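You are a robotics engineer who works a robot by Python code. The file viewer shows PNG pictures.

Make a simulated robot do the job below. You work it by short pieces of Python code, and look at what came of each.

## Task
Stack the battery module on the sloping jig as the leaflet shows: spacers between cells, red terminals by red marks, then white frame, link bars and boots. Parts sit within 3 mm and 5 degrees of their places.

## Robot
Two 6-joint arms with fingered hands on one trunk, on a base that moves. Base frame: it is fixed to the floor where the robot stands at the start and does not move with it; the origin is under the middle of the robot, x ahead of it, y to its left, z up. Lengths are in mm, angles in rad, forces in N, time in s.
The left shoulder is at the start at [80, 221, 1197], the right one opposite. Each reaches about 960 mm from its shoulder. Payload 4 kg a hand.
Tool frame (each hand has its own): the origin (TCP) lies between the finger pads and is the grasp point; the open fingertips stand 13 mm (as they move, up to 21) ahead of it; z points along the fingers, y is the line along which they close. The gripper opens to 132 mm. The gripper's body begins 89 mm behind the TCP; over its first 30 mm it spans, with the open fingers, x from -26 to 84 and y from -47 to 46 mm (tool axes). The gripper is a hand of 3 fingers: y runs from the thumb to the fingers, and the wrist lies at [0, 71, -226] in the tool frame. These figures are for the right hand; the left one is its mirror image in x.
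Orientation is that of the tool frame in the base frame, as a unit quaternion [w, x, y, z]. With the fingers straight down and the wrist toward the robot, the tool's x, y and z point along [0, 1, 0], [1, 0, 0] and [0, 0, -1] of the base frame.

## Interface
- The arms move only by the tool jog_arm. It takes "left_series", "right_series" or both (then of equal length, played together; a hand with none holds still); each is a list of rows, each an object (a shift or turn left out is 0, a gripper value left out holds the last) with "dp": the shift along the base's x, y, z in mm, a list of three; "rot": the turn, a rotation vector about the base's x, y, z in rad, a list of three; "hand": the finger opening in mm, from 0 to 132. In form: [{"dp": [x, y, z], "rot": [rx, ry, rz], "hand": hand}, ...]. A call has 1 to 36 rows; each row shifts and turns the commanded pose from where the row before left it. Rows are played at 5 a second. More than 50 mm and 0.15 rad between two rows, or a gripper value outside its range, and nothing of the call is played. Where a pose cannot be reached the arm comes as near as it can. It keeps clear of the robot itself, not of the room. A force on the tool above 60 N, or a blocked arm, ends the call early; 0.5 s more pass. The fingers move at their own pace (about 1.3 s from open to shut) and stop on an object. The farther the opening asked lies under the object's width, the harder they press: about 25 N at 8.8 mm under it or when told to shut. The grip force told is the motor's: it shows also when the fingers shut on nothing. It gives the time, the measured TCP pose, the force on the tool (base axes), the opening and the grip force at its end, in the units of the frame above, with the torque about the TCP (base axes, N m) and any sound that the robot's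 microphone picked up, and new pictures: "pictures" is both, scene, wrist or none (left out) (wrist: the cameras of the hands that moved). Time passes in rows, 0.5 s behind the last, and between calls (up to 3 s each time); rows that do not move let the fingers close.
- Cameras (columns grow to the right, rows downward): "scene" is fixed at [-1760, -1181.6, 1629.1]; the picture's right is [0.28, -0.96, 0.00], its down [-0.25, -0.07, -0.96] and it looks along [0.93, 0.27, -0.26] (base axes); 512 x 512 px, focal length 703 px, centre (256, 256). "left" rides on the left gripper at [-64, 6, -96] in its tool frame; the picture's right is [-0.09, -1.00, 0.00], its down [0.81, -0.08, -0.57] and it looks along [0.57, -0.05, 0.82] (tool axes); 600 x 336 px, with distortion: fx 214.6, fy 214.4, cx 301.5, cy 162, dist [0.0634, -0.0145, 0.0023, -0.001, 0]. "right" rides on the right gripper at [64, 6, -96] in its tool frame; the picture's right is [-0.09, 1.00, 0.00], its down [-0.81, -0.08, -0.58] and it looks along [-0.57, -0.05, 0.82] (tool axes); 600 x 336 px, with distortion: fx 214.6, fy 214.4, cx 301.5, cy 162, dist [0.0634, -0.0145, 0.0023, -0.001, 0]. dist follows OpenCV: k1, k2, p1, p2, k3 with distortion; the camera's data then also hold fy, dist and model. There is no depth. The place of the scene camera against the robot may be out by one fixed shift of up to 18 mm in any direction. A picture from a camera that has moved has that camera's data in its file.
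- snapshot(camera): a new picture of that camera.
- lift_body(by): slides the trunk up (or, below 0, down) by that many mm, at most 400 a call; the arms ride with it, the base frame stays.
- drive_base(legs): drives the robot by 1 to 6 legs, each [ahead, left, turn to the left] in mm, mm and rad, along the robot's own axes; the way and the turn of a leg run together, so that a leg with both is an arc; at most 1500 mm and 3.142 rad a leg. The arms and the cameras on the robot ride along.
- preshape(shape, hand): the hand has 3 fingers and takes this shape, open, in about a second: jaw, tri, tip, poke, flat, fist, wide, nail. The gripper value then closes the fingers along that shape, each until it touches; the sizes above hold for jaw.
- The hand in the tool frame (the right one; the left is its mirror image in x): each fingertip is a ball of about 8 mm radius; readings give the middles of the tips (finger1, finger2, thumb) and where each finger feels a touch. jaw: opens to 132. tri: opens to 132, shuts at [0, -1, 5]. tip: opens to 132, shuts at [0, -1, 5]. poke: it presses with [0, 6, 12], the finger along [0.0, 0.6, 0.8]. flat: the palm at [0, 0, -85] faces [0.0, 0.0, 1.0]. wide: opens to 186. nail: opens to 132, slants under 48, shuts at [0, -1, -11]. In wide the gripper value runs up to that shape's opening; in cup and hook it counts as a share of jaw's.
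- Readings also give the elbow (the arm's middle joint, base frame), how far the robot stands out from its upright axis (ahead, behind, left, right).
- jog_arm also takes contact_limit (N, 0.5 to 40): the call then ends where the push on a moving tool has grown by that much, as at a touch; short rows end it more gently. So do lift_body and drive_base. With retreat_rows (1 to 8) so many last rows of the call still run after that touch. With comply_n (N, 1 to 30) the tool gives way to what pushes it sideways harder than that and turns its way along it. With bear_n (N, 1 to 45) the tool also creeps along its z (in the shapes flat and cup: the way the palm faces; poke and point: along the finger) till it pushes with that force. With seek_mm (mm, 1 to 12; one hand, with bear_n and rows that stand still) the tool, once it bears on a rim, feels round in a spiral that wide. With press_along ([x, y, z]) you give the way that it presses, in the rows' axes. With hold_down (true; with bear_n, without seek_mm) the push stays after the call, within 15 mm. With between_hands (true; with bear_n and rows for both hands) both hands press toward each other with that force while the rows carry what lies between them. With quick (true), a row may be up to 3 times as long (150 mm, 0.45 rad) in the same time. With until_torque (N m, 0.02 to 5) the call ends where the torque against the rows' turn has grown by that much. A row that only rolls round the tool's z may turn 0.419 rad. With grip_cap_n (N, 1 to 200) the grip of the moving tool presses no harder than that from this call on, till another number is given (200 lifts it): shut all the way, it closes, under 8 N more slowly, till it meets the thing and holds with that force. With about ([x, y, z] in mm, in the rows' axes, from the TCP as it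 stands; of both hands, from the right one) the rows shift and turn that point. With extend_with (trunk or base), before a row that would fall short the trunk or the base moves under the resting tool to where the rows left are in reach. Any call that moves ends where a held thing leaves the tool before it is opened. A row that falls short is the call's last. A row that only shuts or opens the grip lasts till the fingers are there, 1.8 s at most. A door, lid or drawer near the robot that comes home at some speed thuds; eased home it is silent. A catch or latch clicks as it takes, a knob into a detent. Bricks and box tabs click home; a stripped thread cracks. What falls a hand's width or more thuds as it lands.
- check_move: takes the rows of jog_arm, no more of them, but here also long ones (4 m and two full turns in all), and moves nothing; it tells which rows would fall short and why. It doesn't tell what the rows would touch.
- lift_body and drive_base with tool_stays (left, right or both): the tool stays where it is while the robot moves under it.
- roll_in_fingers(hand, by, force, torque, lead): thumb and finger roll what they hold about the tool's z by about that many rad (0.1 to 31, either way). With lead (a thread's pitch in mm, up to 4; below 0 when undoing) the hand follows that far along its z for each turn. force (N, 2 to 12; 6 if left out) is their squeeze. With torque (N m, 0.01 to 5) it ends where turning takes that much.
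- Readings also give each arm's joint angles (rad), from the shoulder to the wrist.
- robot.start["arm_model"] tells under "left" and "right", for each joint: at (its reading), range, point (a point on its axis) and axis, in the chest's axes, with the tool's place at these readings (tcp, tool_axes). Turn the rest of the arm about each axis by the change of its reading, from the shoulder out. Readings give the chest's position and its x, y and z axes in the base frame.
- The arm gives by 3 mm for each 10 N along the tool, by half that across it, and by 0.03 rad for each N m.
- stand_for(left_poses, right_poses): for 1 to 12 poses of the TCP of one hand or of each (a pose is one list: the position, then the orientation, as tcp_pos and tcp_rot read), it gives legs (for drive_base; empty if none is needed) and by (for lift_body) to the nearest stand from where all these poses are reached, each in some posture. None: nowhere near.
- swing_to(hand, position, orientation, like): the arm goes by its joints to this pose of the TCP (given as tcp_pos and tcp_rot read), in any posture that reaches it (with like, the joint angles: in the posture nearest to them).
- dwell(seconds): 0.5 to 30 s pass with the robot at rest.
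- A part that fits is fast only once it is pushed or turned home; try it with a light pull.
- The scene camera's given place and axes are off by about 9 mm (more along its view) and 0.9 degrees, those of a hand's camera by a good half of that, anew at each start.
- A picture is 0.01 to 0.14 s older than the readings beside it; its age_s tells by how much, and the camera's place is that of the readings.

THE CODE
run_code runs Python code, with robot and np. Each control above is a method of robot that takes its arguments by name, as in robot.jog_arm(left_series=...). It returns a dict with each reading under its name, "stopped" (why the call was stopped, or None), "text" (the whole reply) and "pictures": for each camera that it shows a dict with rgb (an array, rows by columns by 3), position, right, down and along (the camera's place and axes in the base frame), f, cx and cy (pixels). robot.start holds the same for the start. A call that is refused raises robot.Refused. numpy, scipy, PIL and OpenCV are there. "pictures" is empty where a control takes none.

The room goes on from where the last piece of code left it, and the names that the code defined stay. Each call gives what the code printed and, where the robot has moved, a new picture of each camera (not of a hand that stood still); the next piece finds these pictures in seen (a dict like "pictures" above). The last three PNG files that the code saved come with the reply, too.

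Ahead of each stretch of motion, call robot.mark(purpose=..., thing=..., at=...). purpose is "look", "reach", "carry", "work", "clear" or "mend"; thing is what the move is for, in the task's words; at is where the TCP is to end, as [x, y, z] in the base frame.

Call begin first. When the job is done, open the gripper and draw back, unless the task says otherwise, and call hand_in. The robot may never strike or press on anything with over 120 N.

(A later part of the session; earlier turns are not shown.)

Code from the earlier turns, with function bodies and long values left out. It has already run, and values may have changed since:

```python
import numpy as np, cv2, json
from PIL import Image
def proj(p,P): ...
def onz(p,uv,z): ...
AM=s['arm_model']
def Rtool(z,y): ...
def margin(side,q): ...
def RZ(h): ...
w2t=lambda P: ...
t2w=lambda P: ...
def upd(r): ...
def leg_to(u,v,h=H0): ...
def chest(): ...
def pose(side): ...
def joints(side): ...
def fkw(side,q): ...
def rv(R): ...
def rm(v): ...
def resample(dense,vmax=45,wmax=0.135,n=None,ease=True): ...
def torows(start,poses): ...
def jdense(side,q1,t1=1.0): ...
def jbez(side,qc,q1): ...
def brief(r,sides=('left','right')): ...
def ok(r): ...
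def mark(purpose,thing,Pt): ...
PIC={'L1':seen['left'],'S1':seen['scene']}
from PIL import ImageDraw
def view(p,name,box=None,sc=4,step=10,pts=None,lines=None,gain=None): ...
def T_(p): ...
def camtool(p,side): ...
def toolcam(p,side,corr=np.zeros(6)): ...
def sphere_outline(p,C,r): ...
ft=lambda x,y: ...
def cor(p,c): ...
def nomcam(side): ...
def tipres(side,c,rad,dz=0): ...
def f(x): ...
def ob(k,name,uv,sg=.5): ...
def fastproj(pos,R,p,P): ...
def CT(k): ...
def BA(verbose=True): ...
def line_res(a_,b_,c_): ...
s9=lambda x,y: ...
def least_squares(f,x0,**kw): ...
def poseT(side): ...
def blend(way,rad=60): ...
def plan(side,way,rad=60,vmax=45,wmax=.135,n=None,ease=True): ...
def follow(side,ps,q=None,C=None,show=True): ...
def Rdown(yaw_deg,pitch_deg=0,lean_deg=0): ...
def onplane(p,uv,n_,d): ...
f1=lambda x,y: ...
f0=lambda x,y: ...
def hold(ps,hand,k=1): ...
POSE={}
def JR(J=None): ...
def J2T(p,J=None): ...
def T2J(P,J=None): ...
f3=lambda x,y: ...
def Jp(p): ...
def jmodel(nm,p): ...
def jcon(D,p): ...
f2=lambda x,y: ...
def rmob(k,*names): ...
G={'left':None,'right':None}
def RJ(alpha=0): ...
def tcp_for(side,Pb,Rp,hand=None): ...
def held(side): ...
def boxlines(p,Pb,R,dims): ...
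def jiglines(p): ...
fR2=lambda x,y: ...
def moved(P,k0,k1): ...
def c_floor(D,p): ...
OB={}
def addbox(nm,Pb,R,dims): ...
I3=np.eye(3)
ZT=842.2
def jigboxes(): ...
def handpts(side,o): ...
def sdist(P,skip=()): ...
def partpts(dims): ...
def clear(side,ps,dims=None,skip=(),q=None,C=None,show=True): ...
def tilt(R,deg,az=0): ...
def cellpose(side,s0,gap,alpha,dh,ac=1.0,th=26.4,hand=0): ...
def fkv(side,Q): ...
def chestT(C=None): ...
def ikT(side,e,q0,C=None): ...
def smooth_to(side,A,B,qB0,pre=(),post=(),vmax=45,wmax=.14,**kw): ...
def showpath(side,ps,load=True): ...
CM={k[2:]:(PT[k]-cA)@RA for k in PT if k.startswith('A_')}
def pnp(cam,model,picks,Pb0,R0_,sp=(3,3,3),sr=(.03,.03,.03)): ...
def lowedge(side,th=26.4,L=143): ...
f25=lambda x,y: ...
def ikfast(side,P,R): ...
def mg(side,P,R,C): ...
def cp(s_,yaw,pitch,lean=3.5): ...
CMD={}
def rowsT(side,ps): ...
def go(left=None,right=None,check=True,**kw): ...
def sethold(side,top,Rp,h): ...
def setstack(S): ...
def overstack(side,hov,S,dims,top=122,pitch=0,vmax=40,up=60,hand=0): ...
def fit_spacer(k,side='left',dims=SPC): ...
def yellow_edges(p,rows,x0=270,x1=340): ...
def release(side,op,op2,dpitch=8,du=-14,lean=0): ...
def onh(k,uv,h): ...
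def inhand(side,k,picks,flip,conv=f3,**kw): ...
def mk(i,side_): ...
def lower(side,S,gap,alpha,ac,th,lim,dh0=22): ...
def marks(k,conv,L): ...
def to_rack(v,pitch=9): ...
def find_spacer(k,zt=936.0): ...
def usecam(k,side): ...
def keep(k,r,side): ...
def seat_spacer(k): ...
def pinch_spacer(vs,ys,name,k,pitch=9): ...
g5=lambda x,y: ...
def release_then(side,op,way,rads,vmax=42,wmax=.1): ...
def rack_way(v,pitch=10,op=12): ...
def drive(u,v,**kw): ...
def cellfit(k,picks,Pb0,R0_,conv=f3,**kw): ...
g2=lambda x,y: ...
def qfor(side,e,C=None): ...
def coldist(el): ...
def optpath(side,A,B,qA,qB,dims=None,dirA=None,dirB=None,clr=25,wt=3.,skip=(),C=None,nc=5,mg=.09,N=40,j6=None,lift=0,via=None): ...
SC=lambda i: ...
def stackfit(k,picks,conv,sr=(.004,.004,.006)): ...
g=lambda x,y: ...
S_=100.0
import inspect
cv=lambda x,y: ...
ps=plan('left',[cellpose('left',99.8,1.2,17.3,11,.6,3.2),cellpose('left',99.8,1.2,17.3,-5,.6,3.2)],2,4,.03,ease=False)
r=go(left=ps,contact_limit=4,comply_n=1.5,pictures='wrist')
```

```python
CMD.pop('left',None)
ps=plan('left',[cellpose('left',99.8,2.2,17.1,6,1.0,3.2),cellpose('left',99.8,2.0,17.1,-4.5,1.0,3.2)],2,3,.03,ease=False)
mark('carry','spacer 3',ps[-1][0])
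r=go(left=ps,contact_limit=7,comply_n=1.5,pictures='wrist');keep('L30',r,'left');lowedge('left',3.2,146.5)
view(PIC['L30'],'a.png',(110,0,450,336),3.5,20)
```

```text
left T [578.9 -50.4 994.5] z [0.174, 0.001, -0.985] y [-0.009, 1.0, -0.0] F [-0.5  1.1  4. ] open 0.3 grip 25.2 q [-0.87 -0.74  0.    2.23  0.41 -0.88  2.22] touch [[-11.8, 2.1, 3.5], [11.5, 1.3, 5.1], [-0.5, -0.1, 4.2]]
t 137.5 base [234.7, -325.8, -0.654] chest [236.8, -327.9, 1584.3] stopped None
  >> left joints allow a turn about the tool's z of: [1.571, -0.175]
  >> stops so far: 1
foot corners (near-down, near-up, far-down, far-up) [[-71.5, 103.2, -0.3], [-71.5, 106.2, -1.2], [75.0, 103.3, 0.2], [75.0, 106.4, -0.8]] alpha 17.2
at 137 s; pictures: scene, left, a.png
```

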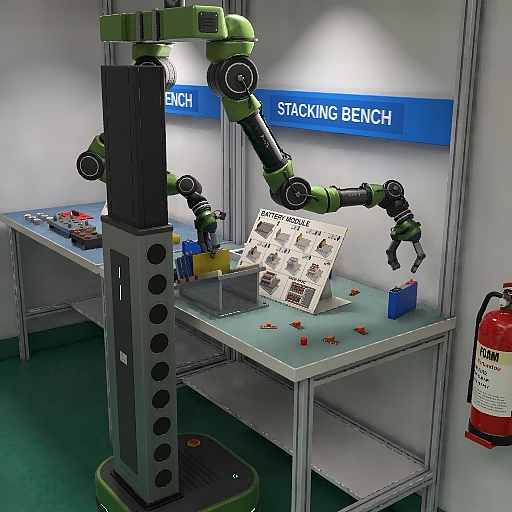

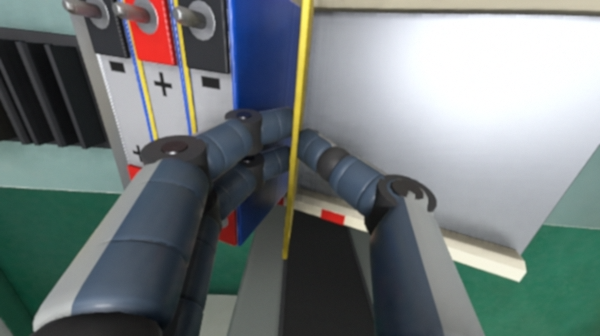

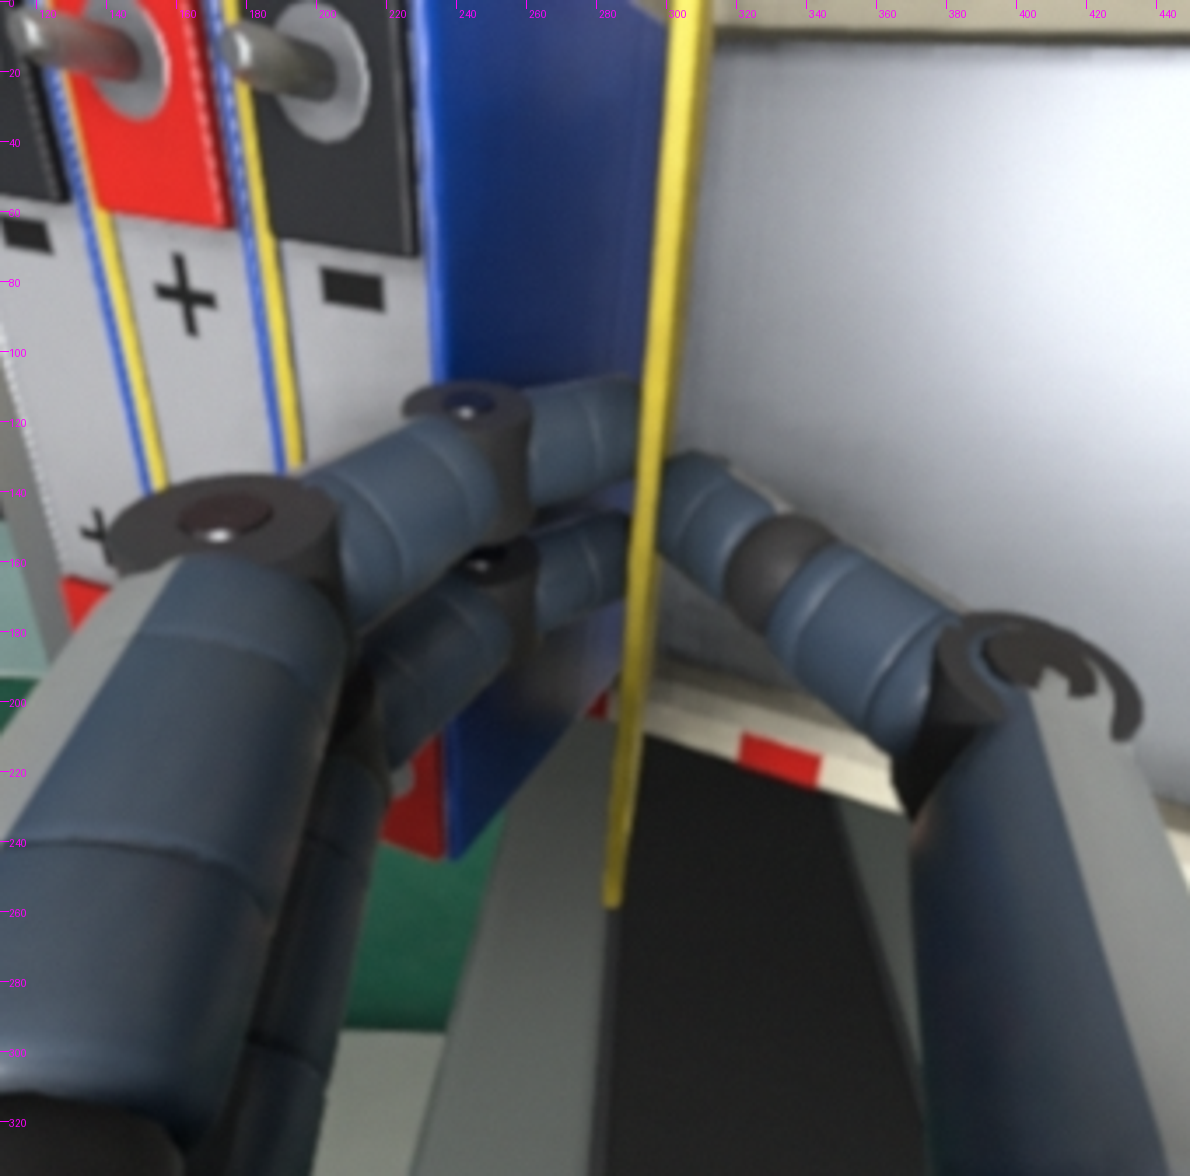

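```python
cv=lambda x,y:(x/6+229.5,y/6-.5)
PC_,yC=cellfit('R14',{'pb':(391,201),'sb':(388,213),'bir':(308,408),'bil':(508,394),'minus':(411,447),'plus':(445,833),'rir':(372,905),'ril':(528,896),'pr':(459,1009),'sr':(462,1055)},[995,-543.5,ZT],RZ(np.radians(14.8)),cv,sp=(8,8,1.5),sr=(.004,.004,.1))
view(PIC['R14'],'a.png',None,2.6,20)
print(PIC.keys())
```

```text
pnp shift [ 0.02 -0.76  0.05] rot deg [ 0.01 -0.01 -0.32] rms px 0.23
cell at [ 995.22 -544.21  842.25] yaw 14.48
dict_keys(['L1', 'S1', 'R1', 'R0', 'S0', 'L2', 'R2', 'L3', 'L4', 'L5', 'S5', 'L6', 'L7', 'R3', 'L8', 'R4', 'R5', 'L9', 'R6', 'L10', 'R7', 'L11', 'L12', 'L13', 'L14', 'L15', 'L16', 'L17', 'L18', 'L19', 'L20', 'L21', 'L22', 'L23', 'L24', 'L25', 'R8', 'L26', 'R9', 'S9', 'R10', 'R11', 'R12', 'R13', 'L27', 'R14', 'L28', 'L29', 'L30'])
(side, A, B, qA, qB, dims=None, dirA=None, dirB=None, clr=25, wt=3.0, skip=(), C=None, nc=5, mg=0.09, N=40, j6=None, lift=0, via=None) (side, ps, load=True)
at 137 s; pictures: a.png
```

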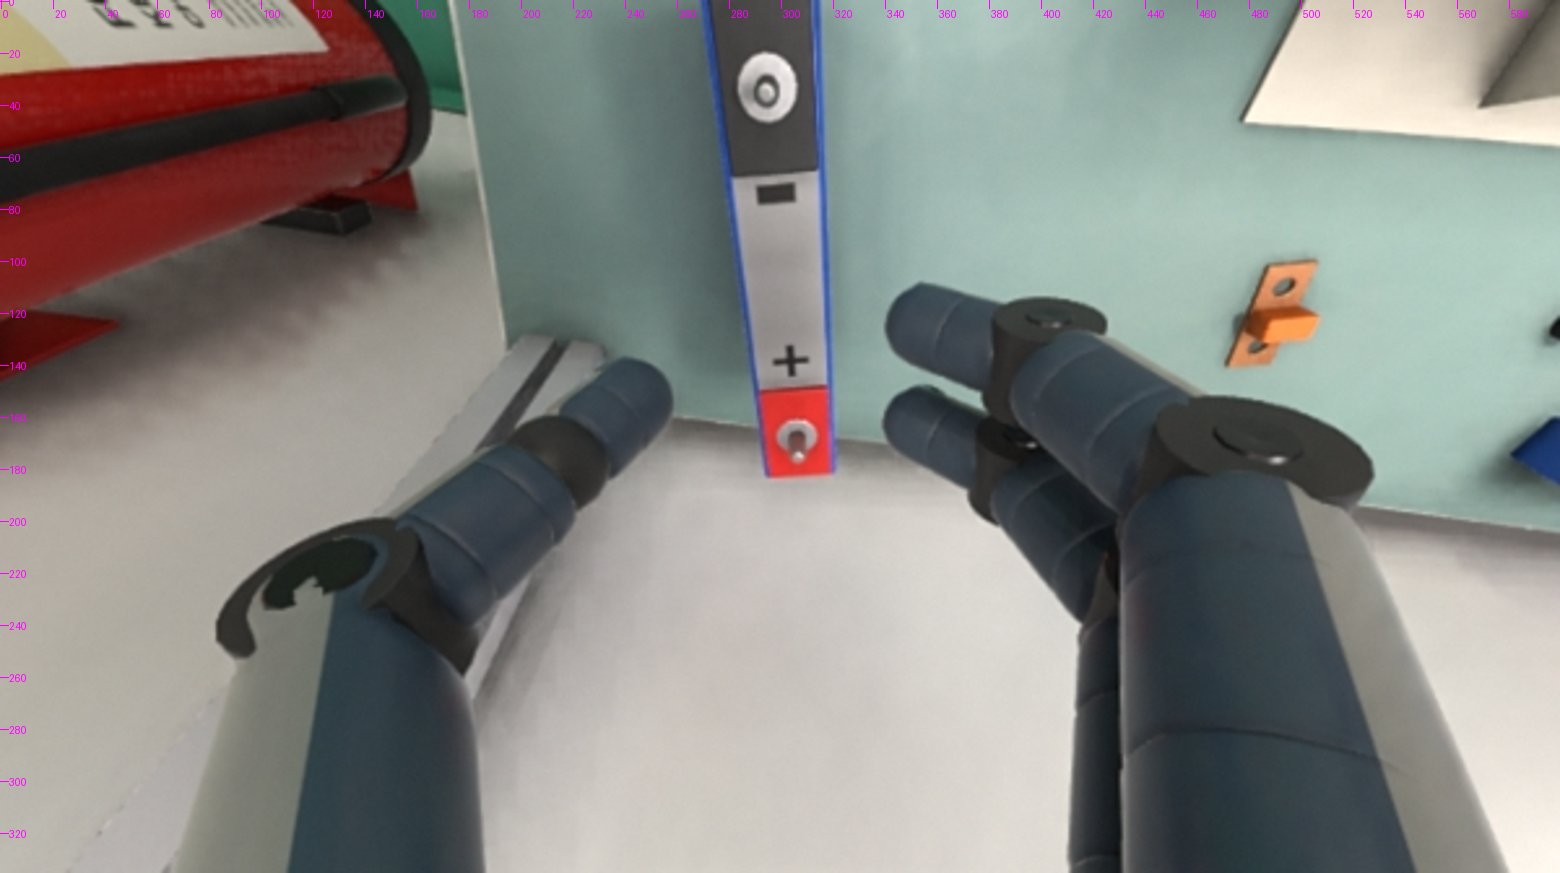

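```python
view(PIC['R14'],'a.png',(460,80,600,220),7,10,gain=.7)
print('black',onz(CT('R14'),(598,129),ZT+2),onz(CT('R14'),(598,122),ZT+18),'cell foot',onz(CT('R14'),(581.5,174),ZT),onz(CT('R14'),(597,161),ZT))
for k in ['R13','R12','R8','R7']: print(k,POSE.get(k,[None])[0])
```

```text
black [ 994.08 -176.71  844.2 ] [ 982.53 -209.44  860.2 ] cell foot [1058.94 -130.63  842.2 ] [1036.05 -130.48  842.2 ]
R13 [ 571.46  -16.39 1060.76]
R12 [577.14 -33.93 993.39]
R8 [ 891.43 -651.47 1042.16]
R7 [ 638.41 -536.65 1039.2 ]
at 137 s; pictures: a.png
```

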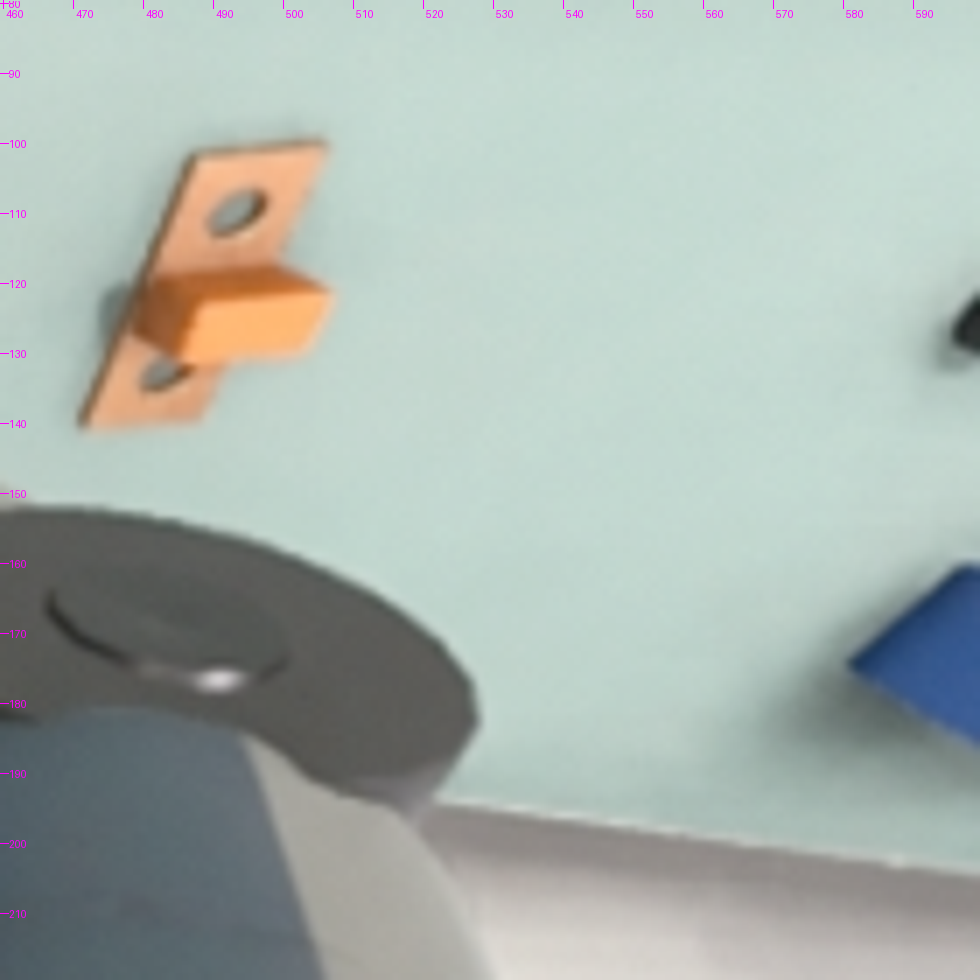

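```python
ims=[]
for k in PIC:
    if k[0]=='S': continue
    cam=CT(k);X=np.array([[1047,-60,ZT+90],[990,-112,ZT+90]]);d=(X-np.array(cam['position']))@np.array(cam['along'])
    uv=proj(cam,X)
    if (d>0).all() and ((uv[:,0]>-20)&(uv[:,0]<620)&(uv[:,1]>-20)&(uv[:,1]<356)).any(): print(k,np.round(cam['position']),uv.round().tolist());ims.append(k)
W=Image.new('RGB',(1800,336*((len(ims)+2)//3)))
for i,k in enumerate(ims):
    im=Image.fromarray(PIC[k]['rgb']);ImageDraw.Draw(im).text((5,5),k,fill=(255,0,255));W.paste(im,(600*(i%3),336*(i//3)))
W.save('a.png')
```

```text
R1 [ 610. -132. 1183.] [[344.0, 176.0], [321.0, 164.0]]
R0 [ 297.  -34. 1416.] [[514.0, 184.0], [484.0, 187.0]]
R7 [ 572. -531. 1128.] [[566.0, 272.0], [556.0, 258.0]]
at 137 s; pictures: a.png
```

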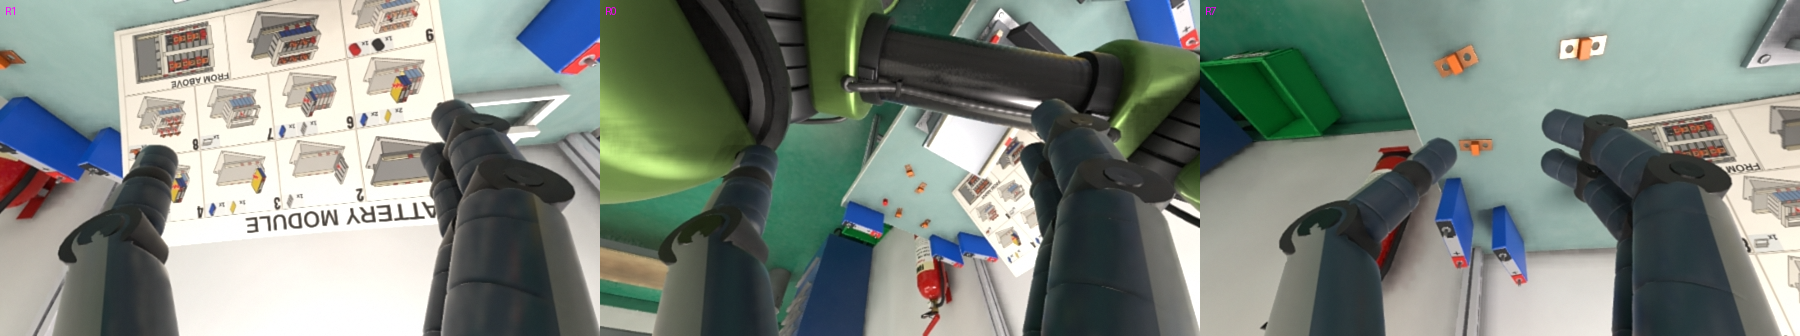

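```python
print('wall',[onz(CT('R14'),p,ZT).round(0) for p in((525,194.3),(598,204),(262,161),(335,169))])
print(np.array(AM['left']['range']),np.array(AM['right']['range']),joints('right'))
def Ry(yaw,lean=0,pitch=0):
    # tool y = +v turned by yaw; then whole hand tilted so that fingers point forward(+u) by lean, toward +v by pitch
    return rm([np.radians(pitch),0,0])@rm([0,-np.radians(lean),0])@Rdown(yaw)
Cz=1584.2
for side in('left','right'):
  for base in((385,-115),(440,-115),(440,-250),(440,100),(385,170)):
    C=np.array([base[0]+3,base[1],Cz]);out=[]
    for yaw in(90,-90,0):
        for lean in(0,10,20):
            q,e=ikfast(side,np.array([1047,-58,923])-C,Ry(yaw,lean))
            out.append('%d/%d:'%(yaw,lean)+('far%.0f'%e if q is None else 'm%.2f j7 %.2f'%(margin(side,q),q[6])))
    print(side,base,out)
```

```text
wall [array([1107., -176.,  842.]), array([1106.,  -54.,  842.]), array([1112., -579.,  842.]), array([1109., -474.,  842.])]
[[-1.87  1.87]
 [-1.15  2.16]
 [ 0.    0.  ]
 [ 0.03  2.57]
 [-2.86  2.86]
 [-2.01  2.01]
 [-3.    3.  ]] [[-1.87  1.87]
 [-1.15  2.16]
 [ 0.    0.  ]
 [ 0.03  2.57]
 [-2.86  2.86]
 [-2.01  2.01]
 [-3.    3.  ]] [ 0.27  0.41  0.    1.19 -0.62 -1.26 -2.01]
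left (385, -115) ['90/0:m0.37 j7 -2.64', '90/10:m0.52 j7 -2.48', '90/20:m0.85 j7 -2.15', '-90/0:far81', '-90/10:far44', '-90/20:far10', '0/0:far13', '0/10:m0.60 j7 1.35', '0/20:m0.83 j7 1.29']
left (440, -115) ['90/0:m0.36 j7 -2.64', '90/10:m0.52 j7 -2.48', '90/20:m0.82 j7 -2.19', '-90/0:far37', '-90/10:far1', '-90/20:m0.35 j7 0.30', '0/0:m0.75 j7 1.53', '0/10:m0.84 j7 1.47', '0/20:m0.96 j7 1.38']
left (440, -250) ['90/0:m-0.05 j7 -3.05', '90/10:m-0.01 j7 -3.02', '90/20:m0.08 j7 -2.92', '-90/0:far20', '-90/10:m0.22 j7 0.05', '-90/20:m0.27 j7 0.05', '0/0:m0.58 j7 1.35', '0/10:m0.65 j7 1.27', '0/20:m0.76 j7 1.15']
left (440, 100) ['90/0:far16', '90/10:far2', '90/20:m0.36 j7 -1.38', '-90/0:far111', '-90/10:far77', '-90/20:far48', '0/0:far30', '0/10:far5', '0/20:m0.57 j7 1.59']
left (385, 170) ['90/0:far88', '90/10:far73', '90/20:far66', '-90/0:far184', '-90/10:far151', '-90/20:far121', '0/0:far99', '0/10:far74', '0/20:far54']
right (385, -115) ['90/0:far7', '90/10:m0.51 j7 -1.99', '90/20:m0.62 j7 -1.68', '-90/0:far112', '-90/10:far76', '-90/20:far44', '0/0:far86', '0/10:far60', '0/20:far40']
right (440, -115) ['90/0:m0.68 j7 -2.32', '90/10:m0.88 j7 -2.12', '90/20:m0.93 j7 -1.83', '-90/0:far70', '-90/10:far35', '-90/20:far4', '0/0:far47', '0/10:far23', '0/20:far5']
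right (440, -250) ['90/0:far34', '90/10:far21', '90/20:far15', '-90/0:far127', '-90/10:far94', '-90/20:far66', '0/0:far117', '0/10:far95', '0/20:far78']
right (440, 100) ['90/0:m0.06 j7 -2.94', '90/10:m0.14 j7 -2.87', '90/20:m0.32 j7 -2.68', '-90/0:far22', '-90/10:m0.24 j7 0.11', '-90/20:m0.28 j7 0.12', '0/0:m0.51 j7 -1.19', '0/10:m0.55 j7 -1.12', '0/20:m0.64 j7 -1.00']
right (385, 170) ['90/0:m-0.12 j7 3.12', '90/10:m-0.11 j7 3.11', '90/20:m-0.09 j7 3.09', '-90/0:far65', '-90/10:far26', '-90/20:m0.46 j7 -0.01', '0/0:far10', '0/10:m0.64 j7 -1.15', '0/20:m0.80 j7 -1.06']
at 137 s; pictures: none, as the robot has not moved
```

```python
OB['wall']=(np.array([1155.,0,1400]),I3,np.array([50.,1500,600]))
addbox('D',[1047,-58,ZT],RZ(np.pi/2),(146,27,104));addbox('frame',[1000,225,ZT],I3,(176,222,40));addbox('bootB',[994,-168,ZT],I3,(24,24,24))
Ps=J2T([.5,103.3+13.4+81*np.sin(np.radians(17.5)),81]);print(Ps)
def jq(side,P,R,C):
    q,e=ikfast(side,np.array(P,float)-C,R)
    return 'far%.0f'%e if q is None else 'm%.2f j4 %.2f j7 %.2f'%(margin(side,q),q[3],q[6])
for bu,bv,cz in((385,-115,1584),(385,-115,1540),(385,-115,1500),(420,-115,1584),(440,-115,1584),(420,-170,1584)):
    C=np.array([bu+3,bv,cz])
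    print(bu,bv,cz,'D:',[jq('left',[1047,-58,925],Ry(-90,l),C) for l in(16,20,24)],'slot L+v',jq('left',Ps,Rdown(0,0,3),C),'L-v',jq('left',Ps,Rdown(180,0,3),C),'R+v',jq('right',Ps,Rdown(0,0,3),C))
```

```text
[579.52 -61.67 999.89]
385 -115 1584 D: ['far22', 'far9', 'm0.36 j4 0.39 j7 0.26'] slot L+v m0.35 j4 2.21 j7 2.06 L-v m-0.26 j4 2.05 j7 -0.63 R+v m-0.41 j4 1.74 j7 -0.48
385 -115 1540 D: ['m0.33 j4 0.36 j7 0.25', 'm0.34 j4 0.63 j7 0.27', 'm0.35 j4 0.77 j7 0.28'] slot L+v m0.22 j4 2.34 j7 2.13 L-v m-0.38 j4 2.17 j7 -0.70 R+v m-0.53 j4 1.85 j7 -0.55
385 -115 1500 D: ['m0.17 j4 0.71 j7 0.28', 'm0.18 j4 0.85 j7 0.29', 'm0.20 j4 0.95 j7 0.29'] slot L+v m0.11 j4 2.46 j7 2.21 L-v m-0.50 j4 2.27 j7 -0.78 R+v m-0.64 j4 1.95 j7 -0.63
420 -115 1584 D: ['m0.42 j4 0.46 j7 0.26', 'm0.40 j4 0.66 j7 0.28', 'm0.42 j4 0.79 j7 0.29'] slot L+v m0.32 j4 2.24 j7 2.19 L-v m-0.29 j4 2.08 j7 -0.46 R+v m-0.44 j4 1.76 j7 -0.34
440 -115 1584 D: ['m0.32 j4 0.69 j7 0.29', 'm0.34 j4 0.82 j7 0.30', 'm0.37 j4 0.92 j7 0.31'] slot L+v m0.31 j4 2.25 j7 2.32 L-v m-0.30 j4 2.09 j7 -0.35 R+v m-0.45 j4 1.77 j7 -0.26
420 -170 1584 D: ['m0.34 j4 0.63 j7 0.18', 'm0.34 j4 0.78 j7 0.19', 'm0.37 j4 0.89 j7 0.20'] slot L+v m0.30 j4 2.27 j7 1.75 L-v m-0.21 j4 2.17 j7 -0.56 R+v m-0.42 j4 1.60 j7 -0.29
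at 137 s; pictures: none, as the robot has not moved
```

```python
def camat(side,P,R):
    k0='R14' if side=='right' else 'L27';c0=CT(k0);P0,R0_=POSE[k0];c=dict(c0);D=R@R0_.T
    c['position']=np.array(P)+D@(np.array(c0['position'])-P0)
    for a_ in('right','down','along'): c[a_]=D@np.array(c0[a_])
    return c
X=np.array([[1047,-110,ZT+91],[1047,-5,ZT+91],[994,-168,ZT+10],[1000,120,ZT+22],[1000,335,ZT+22]])
for P,yw in(([990,-540,1080],14.5),([985,-530,1150],14.5),([980,-500,1200],14.5),([970,-440,1240],10),([960,-400,1250],0),([960,-400,1250],-20)):
    R=Rdown(yw,10);print(P,yw,proj(camat('right',P,R),X).round().tolist(),jq('right',P,R,np.array([388,-115,1584.])))
print(jq('right',PC_+[0,0,81],Rdown(14.5,0),np.array([388,-115,1584.])))
```

```text
[990, -540, 1080] 14.5 [[600.0, 145.0], [659.0, 154.0], [552.0, 75.0], [702.0, 112.0], [753.0, 132.0]] m0.65 j4 1.54 j7 -2.08
[985, -530, 1150] 14.5 [[548.0, 118.0], [603.0, 126.0], [509.0, 59.0], [650.0, 91.0], [723.0, 110.0]] m0.47 j4 1.71 j7 -2.16
[980, -500, 1200] 14.5 [[506.0, 102.0], [558.0, 110.0], [473.0, 49.0], [607.0, 78.0], [686.0, 95.0]] m0.32 j4 1.83 j7 -2.19
[970, -440, 1240] 10 [[472.0, 79.0], [527.0, 83.0], [437.0, 31.0], [582.0, 47.0], [675.0, 58.0]] m0.13 j4 1.92 j7 -2.13
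[960, -400, 1250] 0 [[469.0, 51.0], [536.0, 44.0], [424.0, 8.0], [602.0, -7.0], [710.0, -8.0]] m-0.03 j4 1.93 j7 -1.98
[960, -400, 1250] -20 [[516.0, -33.0], [614.0, -77.0], [441.0, -58.0], [638.0, -127.0], [-1321.0, 1322.0]] m-0.20 j4 1.84 j7 -1.75
m0.79 j4 0.82 j7 -1.81
at 137 s; pictures: none, as the robot has not moved
```

```python
CMD.clear()
P,R=poseT('left');M=JR();P1=P+M@[0,-2.2,.8];up=R@G['left'][1][:,2]
pl=[(P1,R,0),(P1,R,10),(P1,R,10)]+resample(blend([(P1,R,10),(P1+up*7+M@[0,0,4],R,10),(P1+up*8+M@[0,0,20],R,10),(P1+M@[0,6,75],R,30)],8),13,.08)
Rg=Rdown(yC,-3)
pr=plan('right',[(PC_+[0,0,118],Rg,40),(PC_+[0,0,81],Rg,40)],15,20,.08);pr=hold(hold(pr,40),0)
n=max(len(pl),len(pr));print(len(pl),len(pr))
if len(pr)<len(pl): pr=plan('right',[(PC_+[0,0,118],Rg,40),(PC_+[0,0,81],Rg,40)],15,20,.08,n=len(pl)-2);pr=hold(hold(pr,40),0)
clear('right',pr,skip=());clear('left',pl)
mark('reach','cell',pr[-1][0])
r=go(left=pl,right=pr,pictures='wrist');keep('L31',r,'left');keep('R15',r,'right')
view(PIC['L31'],'a.png',(110,0,450,336),3.5,20);view(PIC['R15'],'b.png',(180,0,430,336),3.5,20)
```

```text
11 8
right rows 11 worst margin (np.float64(0.71), 10) maxerr 0.0 q end [ 0.25  0.54  0.    0.74 -0.73 -1.07 -1.8 ] elbow [ 682. -393. 1283.] min elbow z 1258
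h36:C m0.76 | h27:C m0.78 | h18:C m0.80 | h10:C m0.82 | h6:C m0.85 | h6:C m0.83 | h6:C m0.77 | h6:C m0.73 | h6:C m0.71 | h6:C m0.71 | h-14:C m0.71
left rows 11 worst margin (np.float64(0.1), 10) maxerr 0.0 q end [-0.7  -0.81  0.    2.46  0.47 -1.1   2.11] elbow [ 276.  262. 1299.] min elbow z 1282
h0:stack m0.34 | h-1:stack m0.34 | h-1:stack m0.34 | h2:stack m0.32 | h7:stack m0.28 | h13:stack m0.25 | h21:studs m0.21 | h28:studs m0.18 | h37:studs m0.14 | h45:studs m0.12 | h48:studs m0.10
left T [ 578.8  -28.1 1066.3] z [0.174, 0.001, -0.985] y [-0.009, 1.0, -0.0] F [-0.6  0.2  0.1] open 31.0 grip 0.1 q [-0.71 -0.82  0.    2.46  0.47 -1.08  2.12] touch None
right T [ 995.3 -543.4  922.3] z [-0.048, -0.01, -0.999] y [-0.252, 0.968, 0.002] F [ 0.7 -0.1 -0.6] open 0.0 grip 22.5 q [ 0.25  0.52  0.    0.79 -0.72 -1.08 -1.82] touch None
t 141.1 base [234.7, -325.9, -0.654] chest [236.9, -327.9, 1584.2] stopped None
  >> left joints allow a turn about the tool's z of: [1.047, -0.349]
  >> right joints allow a turn about the tool's z of: [0.524, -0.873]
  >> stops so far: 1
  err left [-0.7  0.6 -0.2] [-0.06  0.04  0.2 ]
  err right [ 0.1  0.8 -0.9] [ 0.17 -0.13  0.14]
at 141 s; pictures: scene, right, left, a.png, b.png
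```

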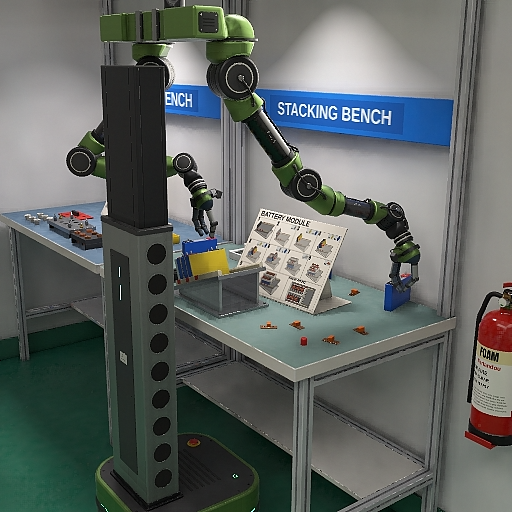

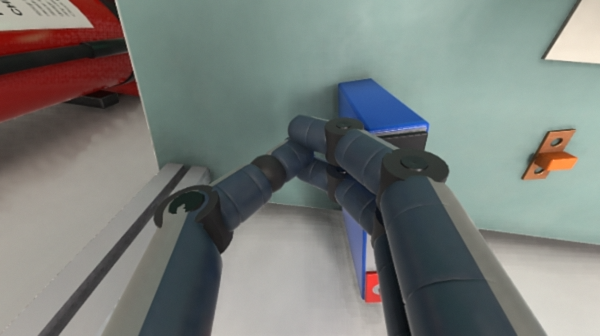

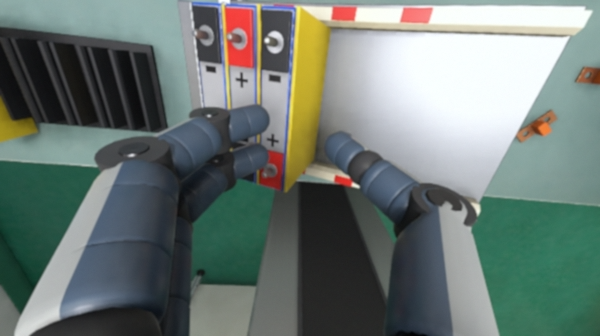

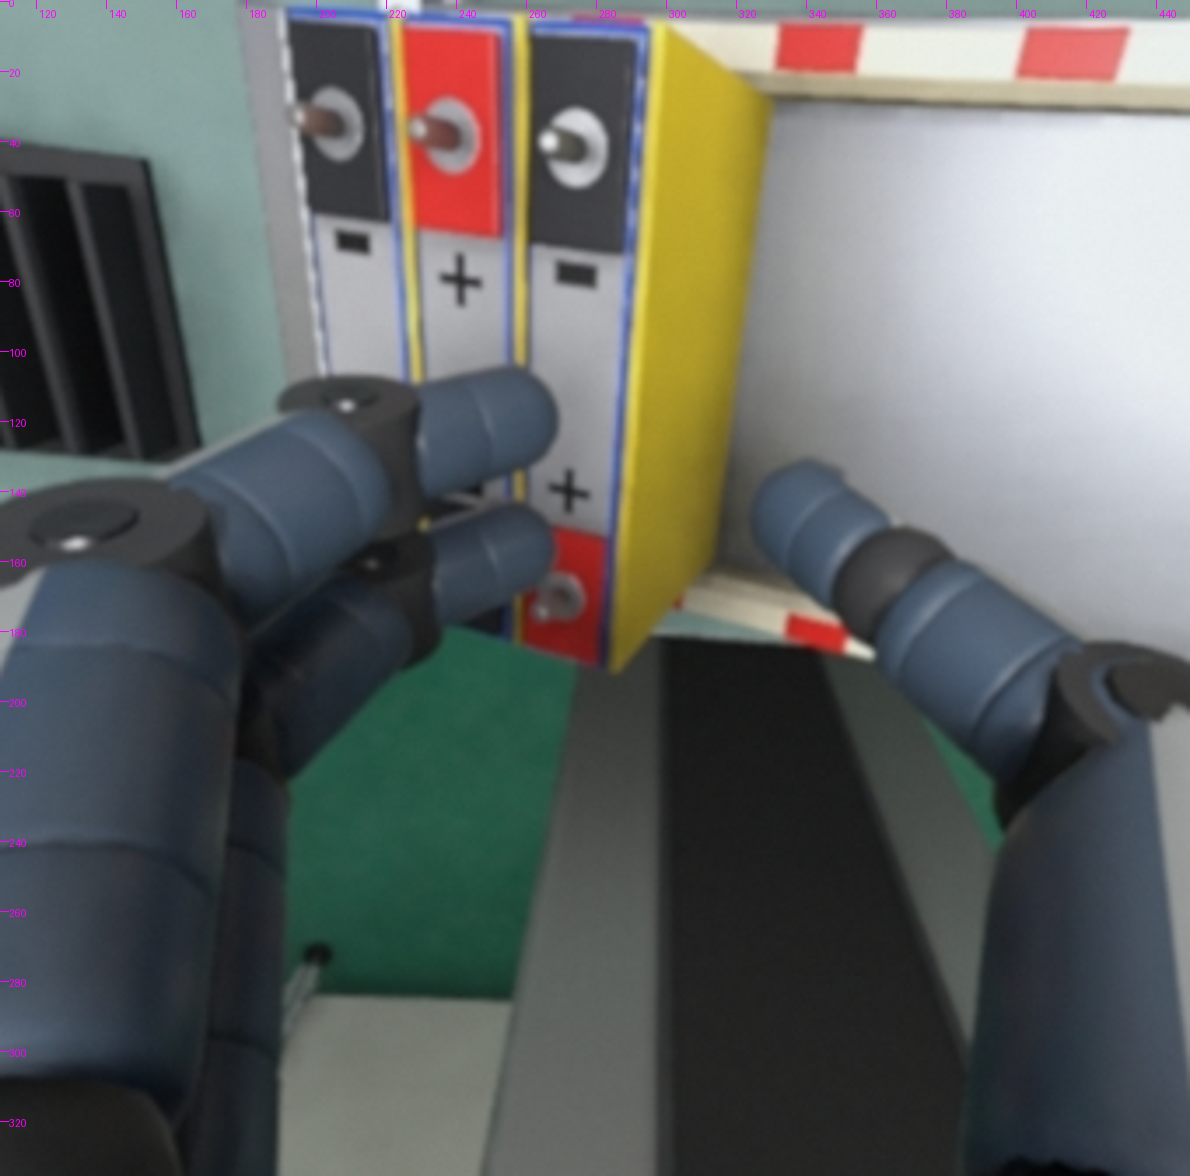

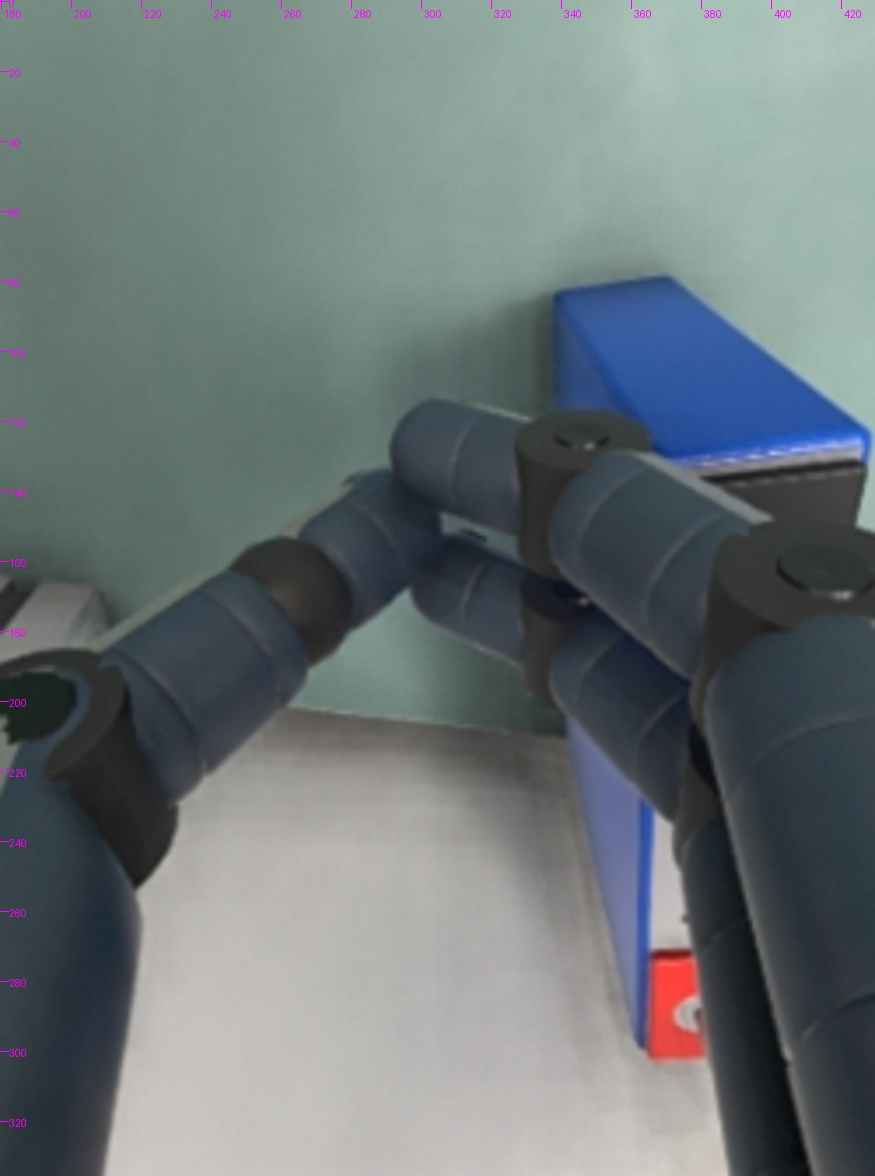

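```python
print(r['text'])
c2=lambda x,y:(x/3.5+179.5,y/3.5-.5)
for nm,p,z in(('foot l',(555,293),ZT),('foot r',(669,277),ZT),('top r',(868,430),ZT+90),('far top l',(638,1048),ZT+90),('red corner',(651,955),ZT+91.5),('far foot l',(567,720),ZT)): print(nm,onz(CT('R15'),c2(*p),z))
print('link',onz(CT('R15'),(560,140),ZT+2),onz(CT('R14'),(493.3,109.6),ZT+2),'corner',onz(CT('R15'),(545,58),ZT+3),onz(CT('R14'),(477.6,46.4),ZT+3))
PIC['S15']=seen['scene'];view(PIC['S15'],'a.png',(350,230,460,340),8,10);view(PIC['R15'],'b.png',None,2.6,20)
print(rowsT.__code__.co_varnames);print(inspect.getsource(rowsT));print([(np.round(e[0],1).tolist(),round(e[2],1)) for e in pr])
```

```text
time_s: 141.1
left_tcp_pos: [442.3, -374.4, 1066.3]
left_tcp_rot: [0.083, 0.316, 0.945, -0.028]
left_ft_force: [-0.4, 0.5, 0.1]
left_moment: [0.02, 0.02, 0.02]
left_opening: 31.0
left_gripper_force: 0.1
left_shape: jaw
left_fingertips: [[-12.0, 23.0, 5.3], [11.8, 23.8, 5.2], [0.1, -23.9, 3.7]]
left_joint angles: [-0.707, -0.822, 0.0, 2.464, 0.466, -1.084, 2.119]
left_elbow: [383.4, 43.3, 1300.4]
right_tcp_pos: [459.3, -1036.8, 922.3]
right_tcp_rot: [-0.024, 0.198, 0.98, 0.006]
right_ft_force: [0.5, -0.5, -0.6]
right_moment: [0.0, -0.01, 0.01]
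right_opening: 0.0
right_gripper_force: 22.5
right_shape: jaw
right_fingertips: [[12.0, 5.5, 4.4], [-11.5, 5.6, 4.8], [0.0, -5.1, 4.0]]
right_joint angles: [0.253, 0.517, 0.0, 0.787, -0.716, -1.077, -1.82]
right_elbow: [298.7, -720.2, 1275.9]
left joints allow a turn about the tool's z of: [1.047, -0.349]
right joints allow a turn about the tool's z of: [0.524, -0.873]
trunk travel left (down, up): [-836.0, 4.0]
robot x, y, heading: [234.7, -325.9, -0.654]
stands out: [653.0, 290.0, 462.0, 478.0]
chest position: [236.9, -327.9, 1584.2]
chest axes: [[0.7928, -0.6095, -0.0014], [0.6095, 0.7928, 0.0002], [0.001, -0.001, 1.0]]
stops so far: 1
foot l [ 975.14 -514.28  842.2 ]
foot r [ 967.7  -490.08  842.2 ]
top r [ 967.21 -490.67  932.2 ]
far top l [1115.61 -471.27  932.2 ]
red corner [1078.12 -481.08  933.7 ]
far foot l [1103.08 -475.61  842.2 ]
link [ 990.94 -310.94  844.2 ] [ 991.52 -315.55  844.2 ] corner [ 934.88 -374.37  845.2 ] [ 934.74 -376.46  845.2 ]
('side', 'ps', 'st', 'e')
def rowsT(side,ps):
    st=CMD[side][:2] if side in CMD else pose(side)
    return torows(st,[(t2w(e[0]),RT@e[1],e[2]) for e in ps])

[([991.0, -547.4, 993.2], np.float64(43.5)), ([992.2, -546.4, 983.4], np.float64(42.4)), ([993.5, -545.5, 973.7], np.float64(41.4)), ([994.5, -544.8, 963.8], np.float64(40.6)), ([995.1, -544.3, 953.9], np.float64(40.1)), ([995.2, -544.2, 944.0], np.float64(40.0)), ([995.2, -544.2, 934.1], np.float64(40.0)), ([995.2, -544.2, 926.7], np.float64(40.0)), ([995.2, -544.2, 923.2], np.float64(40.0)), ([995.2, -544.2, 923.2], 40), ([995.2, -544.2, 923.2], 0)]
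at 141 s; pictures: a.png, b.png
```

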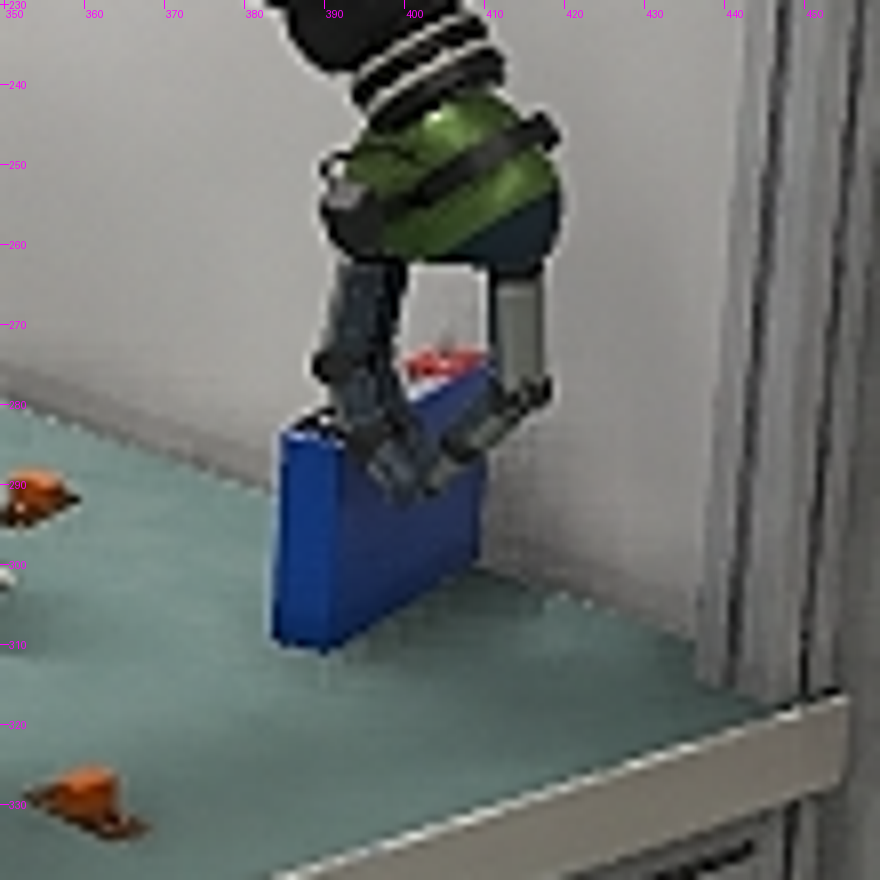

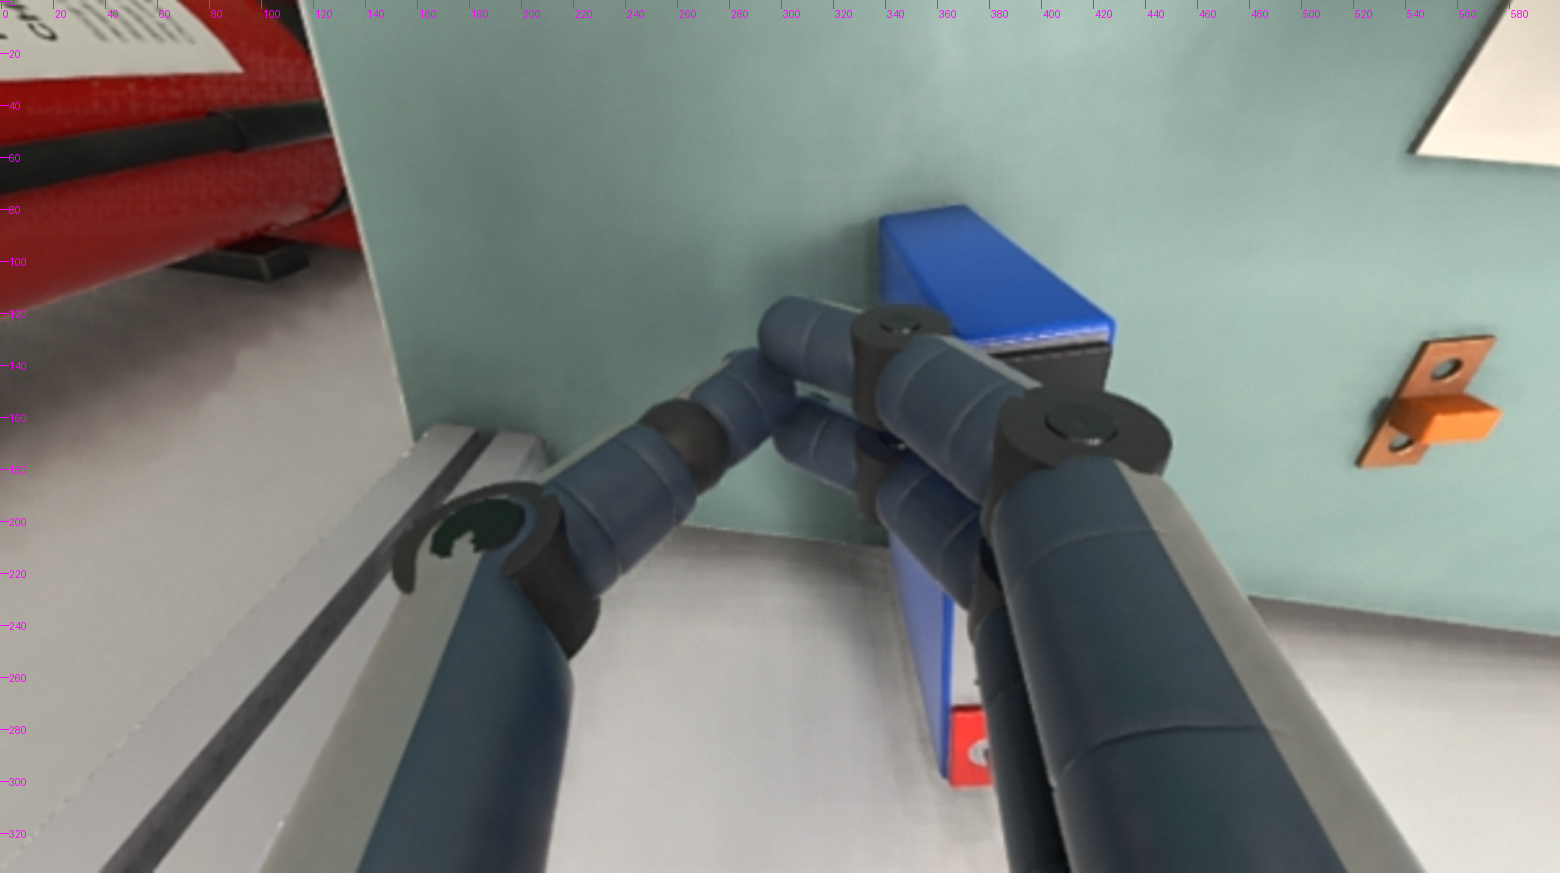

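```python
CM2=dict(nfl=np.array([-73,-13.2,0]),nfr=np.array([-73,13.2,0]),ntr=np.array([-73,13.2,90]),ftl=np.array([73,-13.2,90]),rir=CM['rir'])
PC2,RC2=pnp(CT('R15'),CM2,dict(nfl=c2(555,293),nfr=c2(669,277),ntr=c2(868,430),ftl=c2(638,1048),rir=c2(651,955)),np.array([1041,-481,ZT]),RZ(np.radians(17)),sp=(10,10,1),sr=(.004,.004,.1))
yC=np.degrees(np.arctan2(RC2[1,0],RC2[0,0]));print(PC2,yC,PC2+RC2@[73,-13.2,0]);addbox('C',PC2,RC2,(146,27,104))
for bu in(385,400,420):
    print(bu,[(p,jq('right',PC2+[0,0,81],Rdown(yC,p),np.array([bu+3,-115,1584.]))) for p in(-3,0,3,6,10)])
P5=J2T([.5,133.4+13.4+81*np.sin(np.radians(17.5)),81]);print(P5)
for b in((230,100),(200,0),(230,0),(230,50),(300,100)):
    print(b,[(p,jq('right',P5+[0,0,h_],rm([-np.radians(3),0,0])@RZ(np.pi)@Rdown(0,p),np.array([b[0]+3,b[1],1584.]))[:5]) for h_ in(0,60) for p in(-3,0,3,6,10)])
```

```text
pnp shift [-0.05  0.01  0.68] rot deg [ 0.31 -0.26  0.5 ] rms px 0.61
[1041.07 -480.71  842.88] 17.49863493412 [1114.66 -471.35  843.14]
385 [(-3, 'm0.35 j4 0.38 j7 -1.62'), (0, 'm0.53 j4 0.57 j7 -1.66'), (3, 'm0.64 j4 0.68 j7 -1.68'), (6, 'm0.73 j4 0.76 j7 -1.68'), (10, 'm0.82 j4 0.85 j7 -1.68')]
400 [(-3, 'm0.58 j4 0.61 j7 -1.71'), (0, 'm0.68 j4 0.72 j7 -1.72'), (3, 'm0.77 j4 0.80 j7 -1.72'), (6, 'm0.83 j4 0.87 j7 -1.72'), (10, 'm0.91 j4 0.94 j7 -1.71')]
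420 [(-3, 'm0.75 j4 0.79 j7 -1.77'), (0, 'm0.83 j4 0.87 j7 -1.77'), (3, 'm0.90 j4 0.93 j7 -1.76'), (6, 'm0.95 j4 0.99 j7 -1.76'), (10, 'm1.01 j4 1.05 j7 -1.74')]
[ 579.7   -89.85 1010.47]
(230, 100) [(-3, 'm0.27'), (0, 'm0.23'), (3, 'm0.19'), (6, 'm0.15'), (10, 'm0.10'), (-3, 'm0.13'), (0, 'm0.09'), (3, 'm0.04'), (6, 'm0.01'), (10, 'm-0.0')]
(200, 0) [(-3, 'm0.46'), (0, 'm0.42'), (3, 'm0.37'), (6, 'm0.33'), (10, 'm0.28'), (-3, 'm0.32'), (0, 'm0.27'), (3, 'm0.23'), (6, 'm0.19'), (10, 'm0.14')]
(230, 0) [(-3, 'm0.49'), (0, 'm0.44'), (3, 'm0.39'), (6, 'm0.35'), (10, 'm0.29'), (-3, 'm0.34'), (0, 'm0.29'), (3, 'm0.25'), (6, 'm0.21'), (10, 'm0.15')]
(230, 50) [(-3, 'm0.39'), (0, 'm0.34'), (3, 'm0.29'), (6, 'm0.25'), (10, 'm0.20'), (-3, 'm0.24'), (0, 'm0.19'), (3, 'm0.15'), (6, 'm0.11'), (10, 'm0.06')]
(300, 100) [(-3, 'm0.30'), (0, 'm0.25'), (3, 'm0.21'), (6, 'm0.17'), (10, 'm0.11'), (-3, 'm0.16'), (0, 'm0.11'), (3, 'm0.07'), (6, 'm0.02'), (10, 'm-0.0')]
at 141 s; pictures: none, as the robot has not moved
```

```python
P,R=poseT('right');Rg=Rdown(yC,2);Pg=PC2-RC2@[3,0,0];Pg[2]=ZT+81
pr=plan('right',[(P-R[:,1]*5+[0,0,38],R,0),((P+Pg)/2+[0,0,62],Rdown(16,1),34),(Pg+[0,0,52],Rg,48)],[15,20],20,.08)
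clear('right',pr)
mark('mend','cell',pr[-1][0])
r=go(right=pr,pictures='wrist');keep('R16',r,'right');view(PIC['R16'],'b.png',(230,0,380,240),5,10)
```

```text
right rows 8 worst margin (np.float64(0.78), 0) maxerr 0.0 q end [ 0.14  0.5   0.    0.96 -0.66 -1.18 -1.84] elbow [ 677. -368. 1275.] min elbow z 1267
h-5:C m0.78 | h9:C m0.86 | h17:C m0.82 | h17:C m0.80 | h23:C m0.80 | h21:C m0.81 | h21:C ARM38 m0.82 | h21:C ARM36 m0.83
right T [1038.8 -481.1  976.6] z [0.033, 0.006, -0.999] y [-0.301, 0.953, -0.004] F [0.5 0.5 0.9] open 46.6 grip 0.1 q [ 0.14  0.5   0.    0.98 -0.66 -1.19 -1.84] touch None
t 143.5 base [234.7, -325.9, -0.654] chest [237.2, -327.7, 1584.2] stopped None
  >> right joints allow a turn about the tool's z of: [0.873, -0.873]
  >> stops so far: 1
  err right [0.6 0.5 1.4] [-0.26  0.02  0.05]
at 144 s; pictures: scene, right, b.png
```

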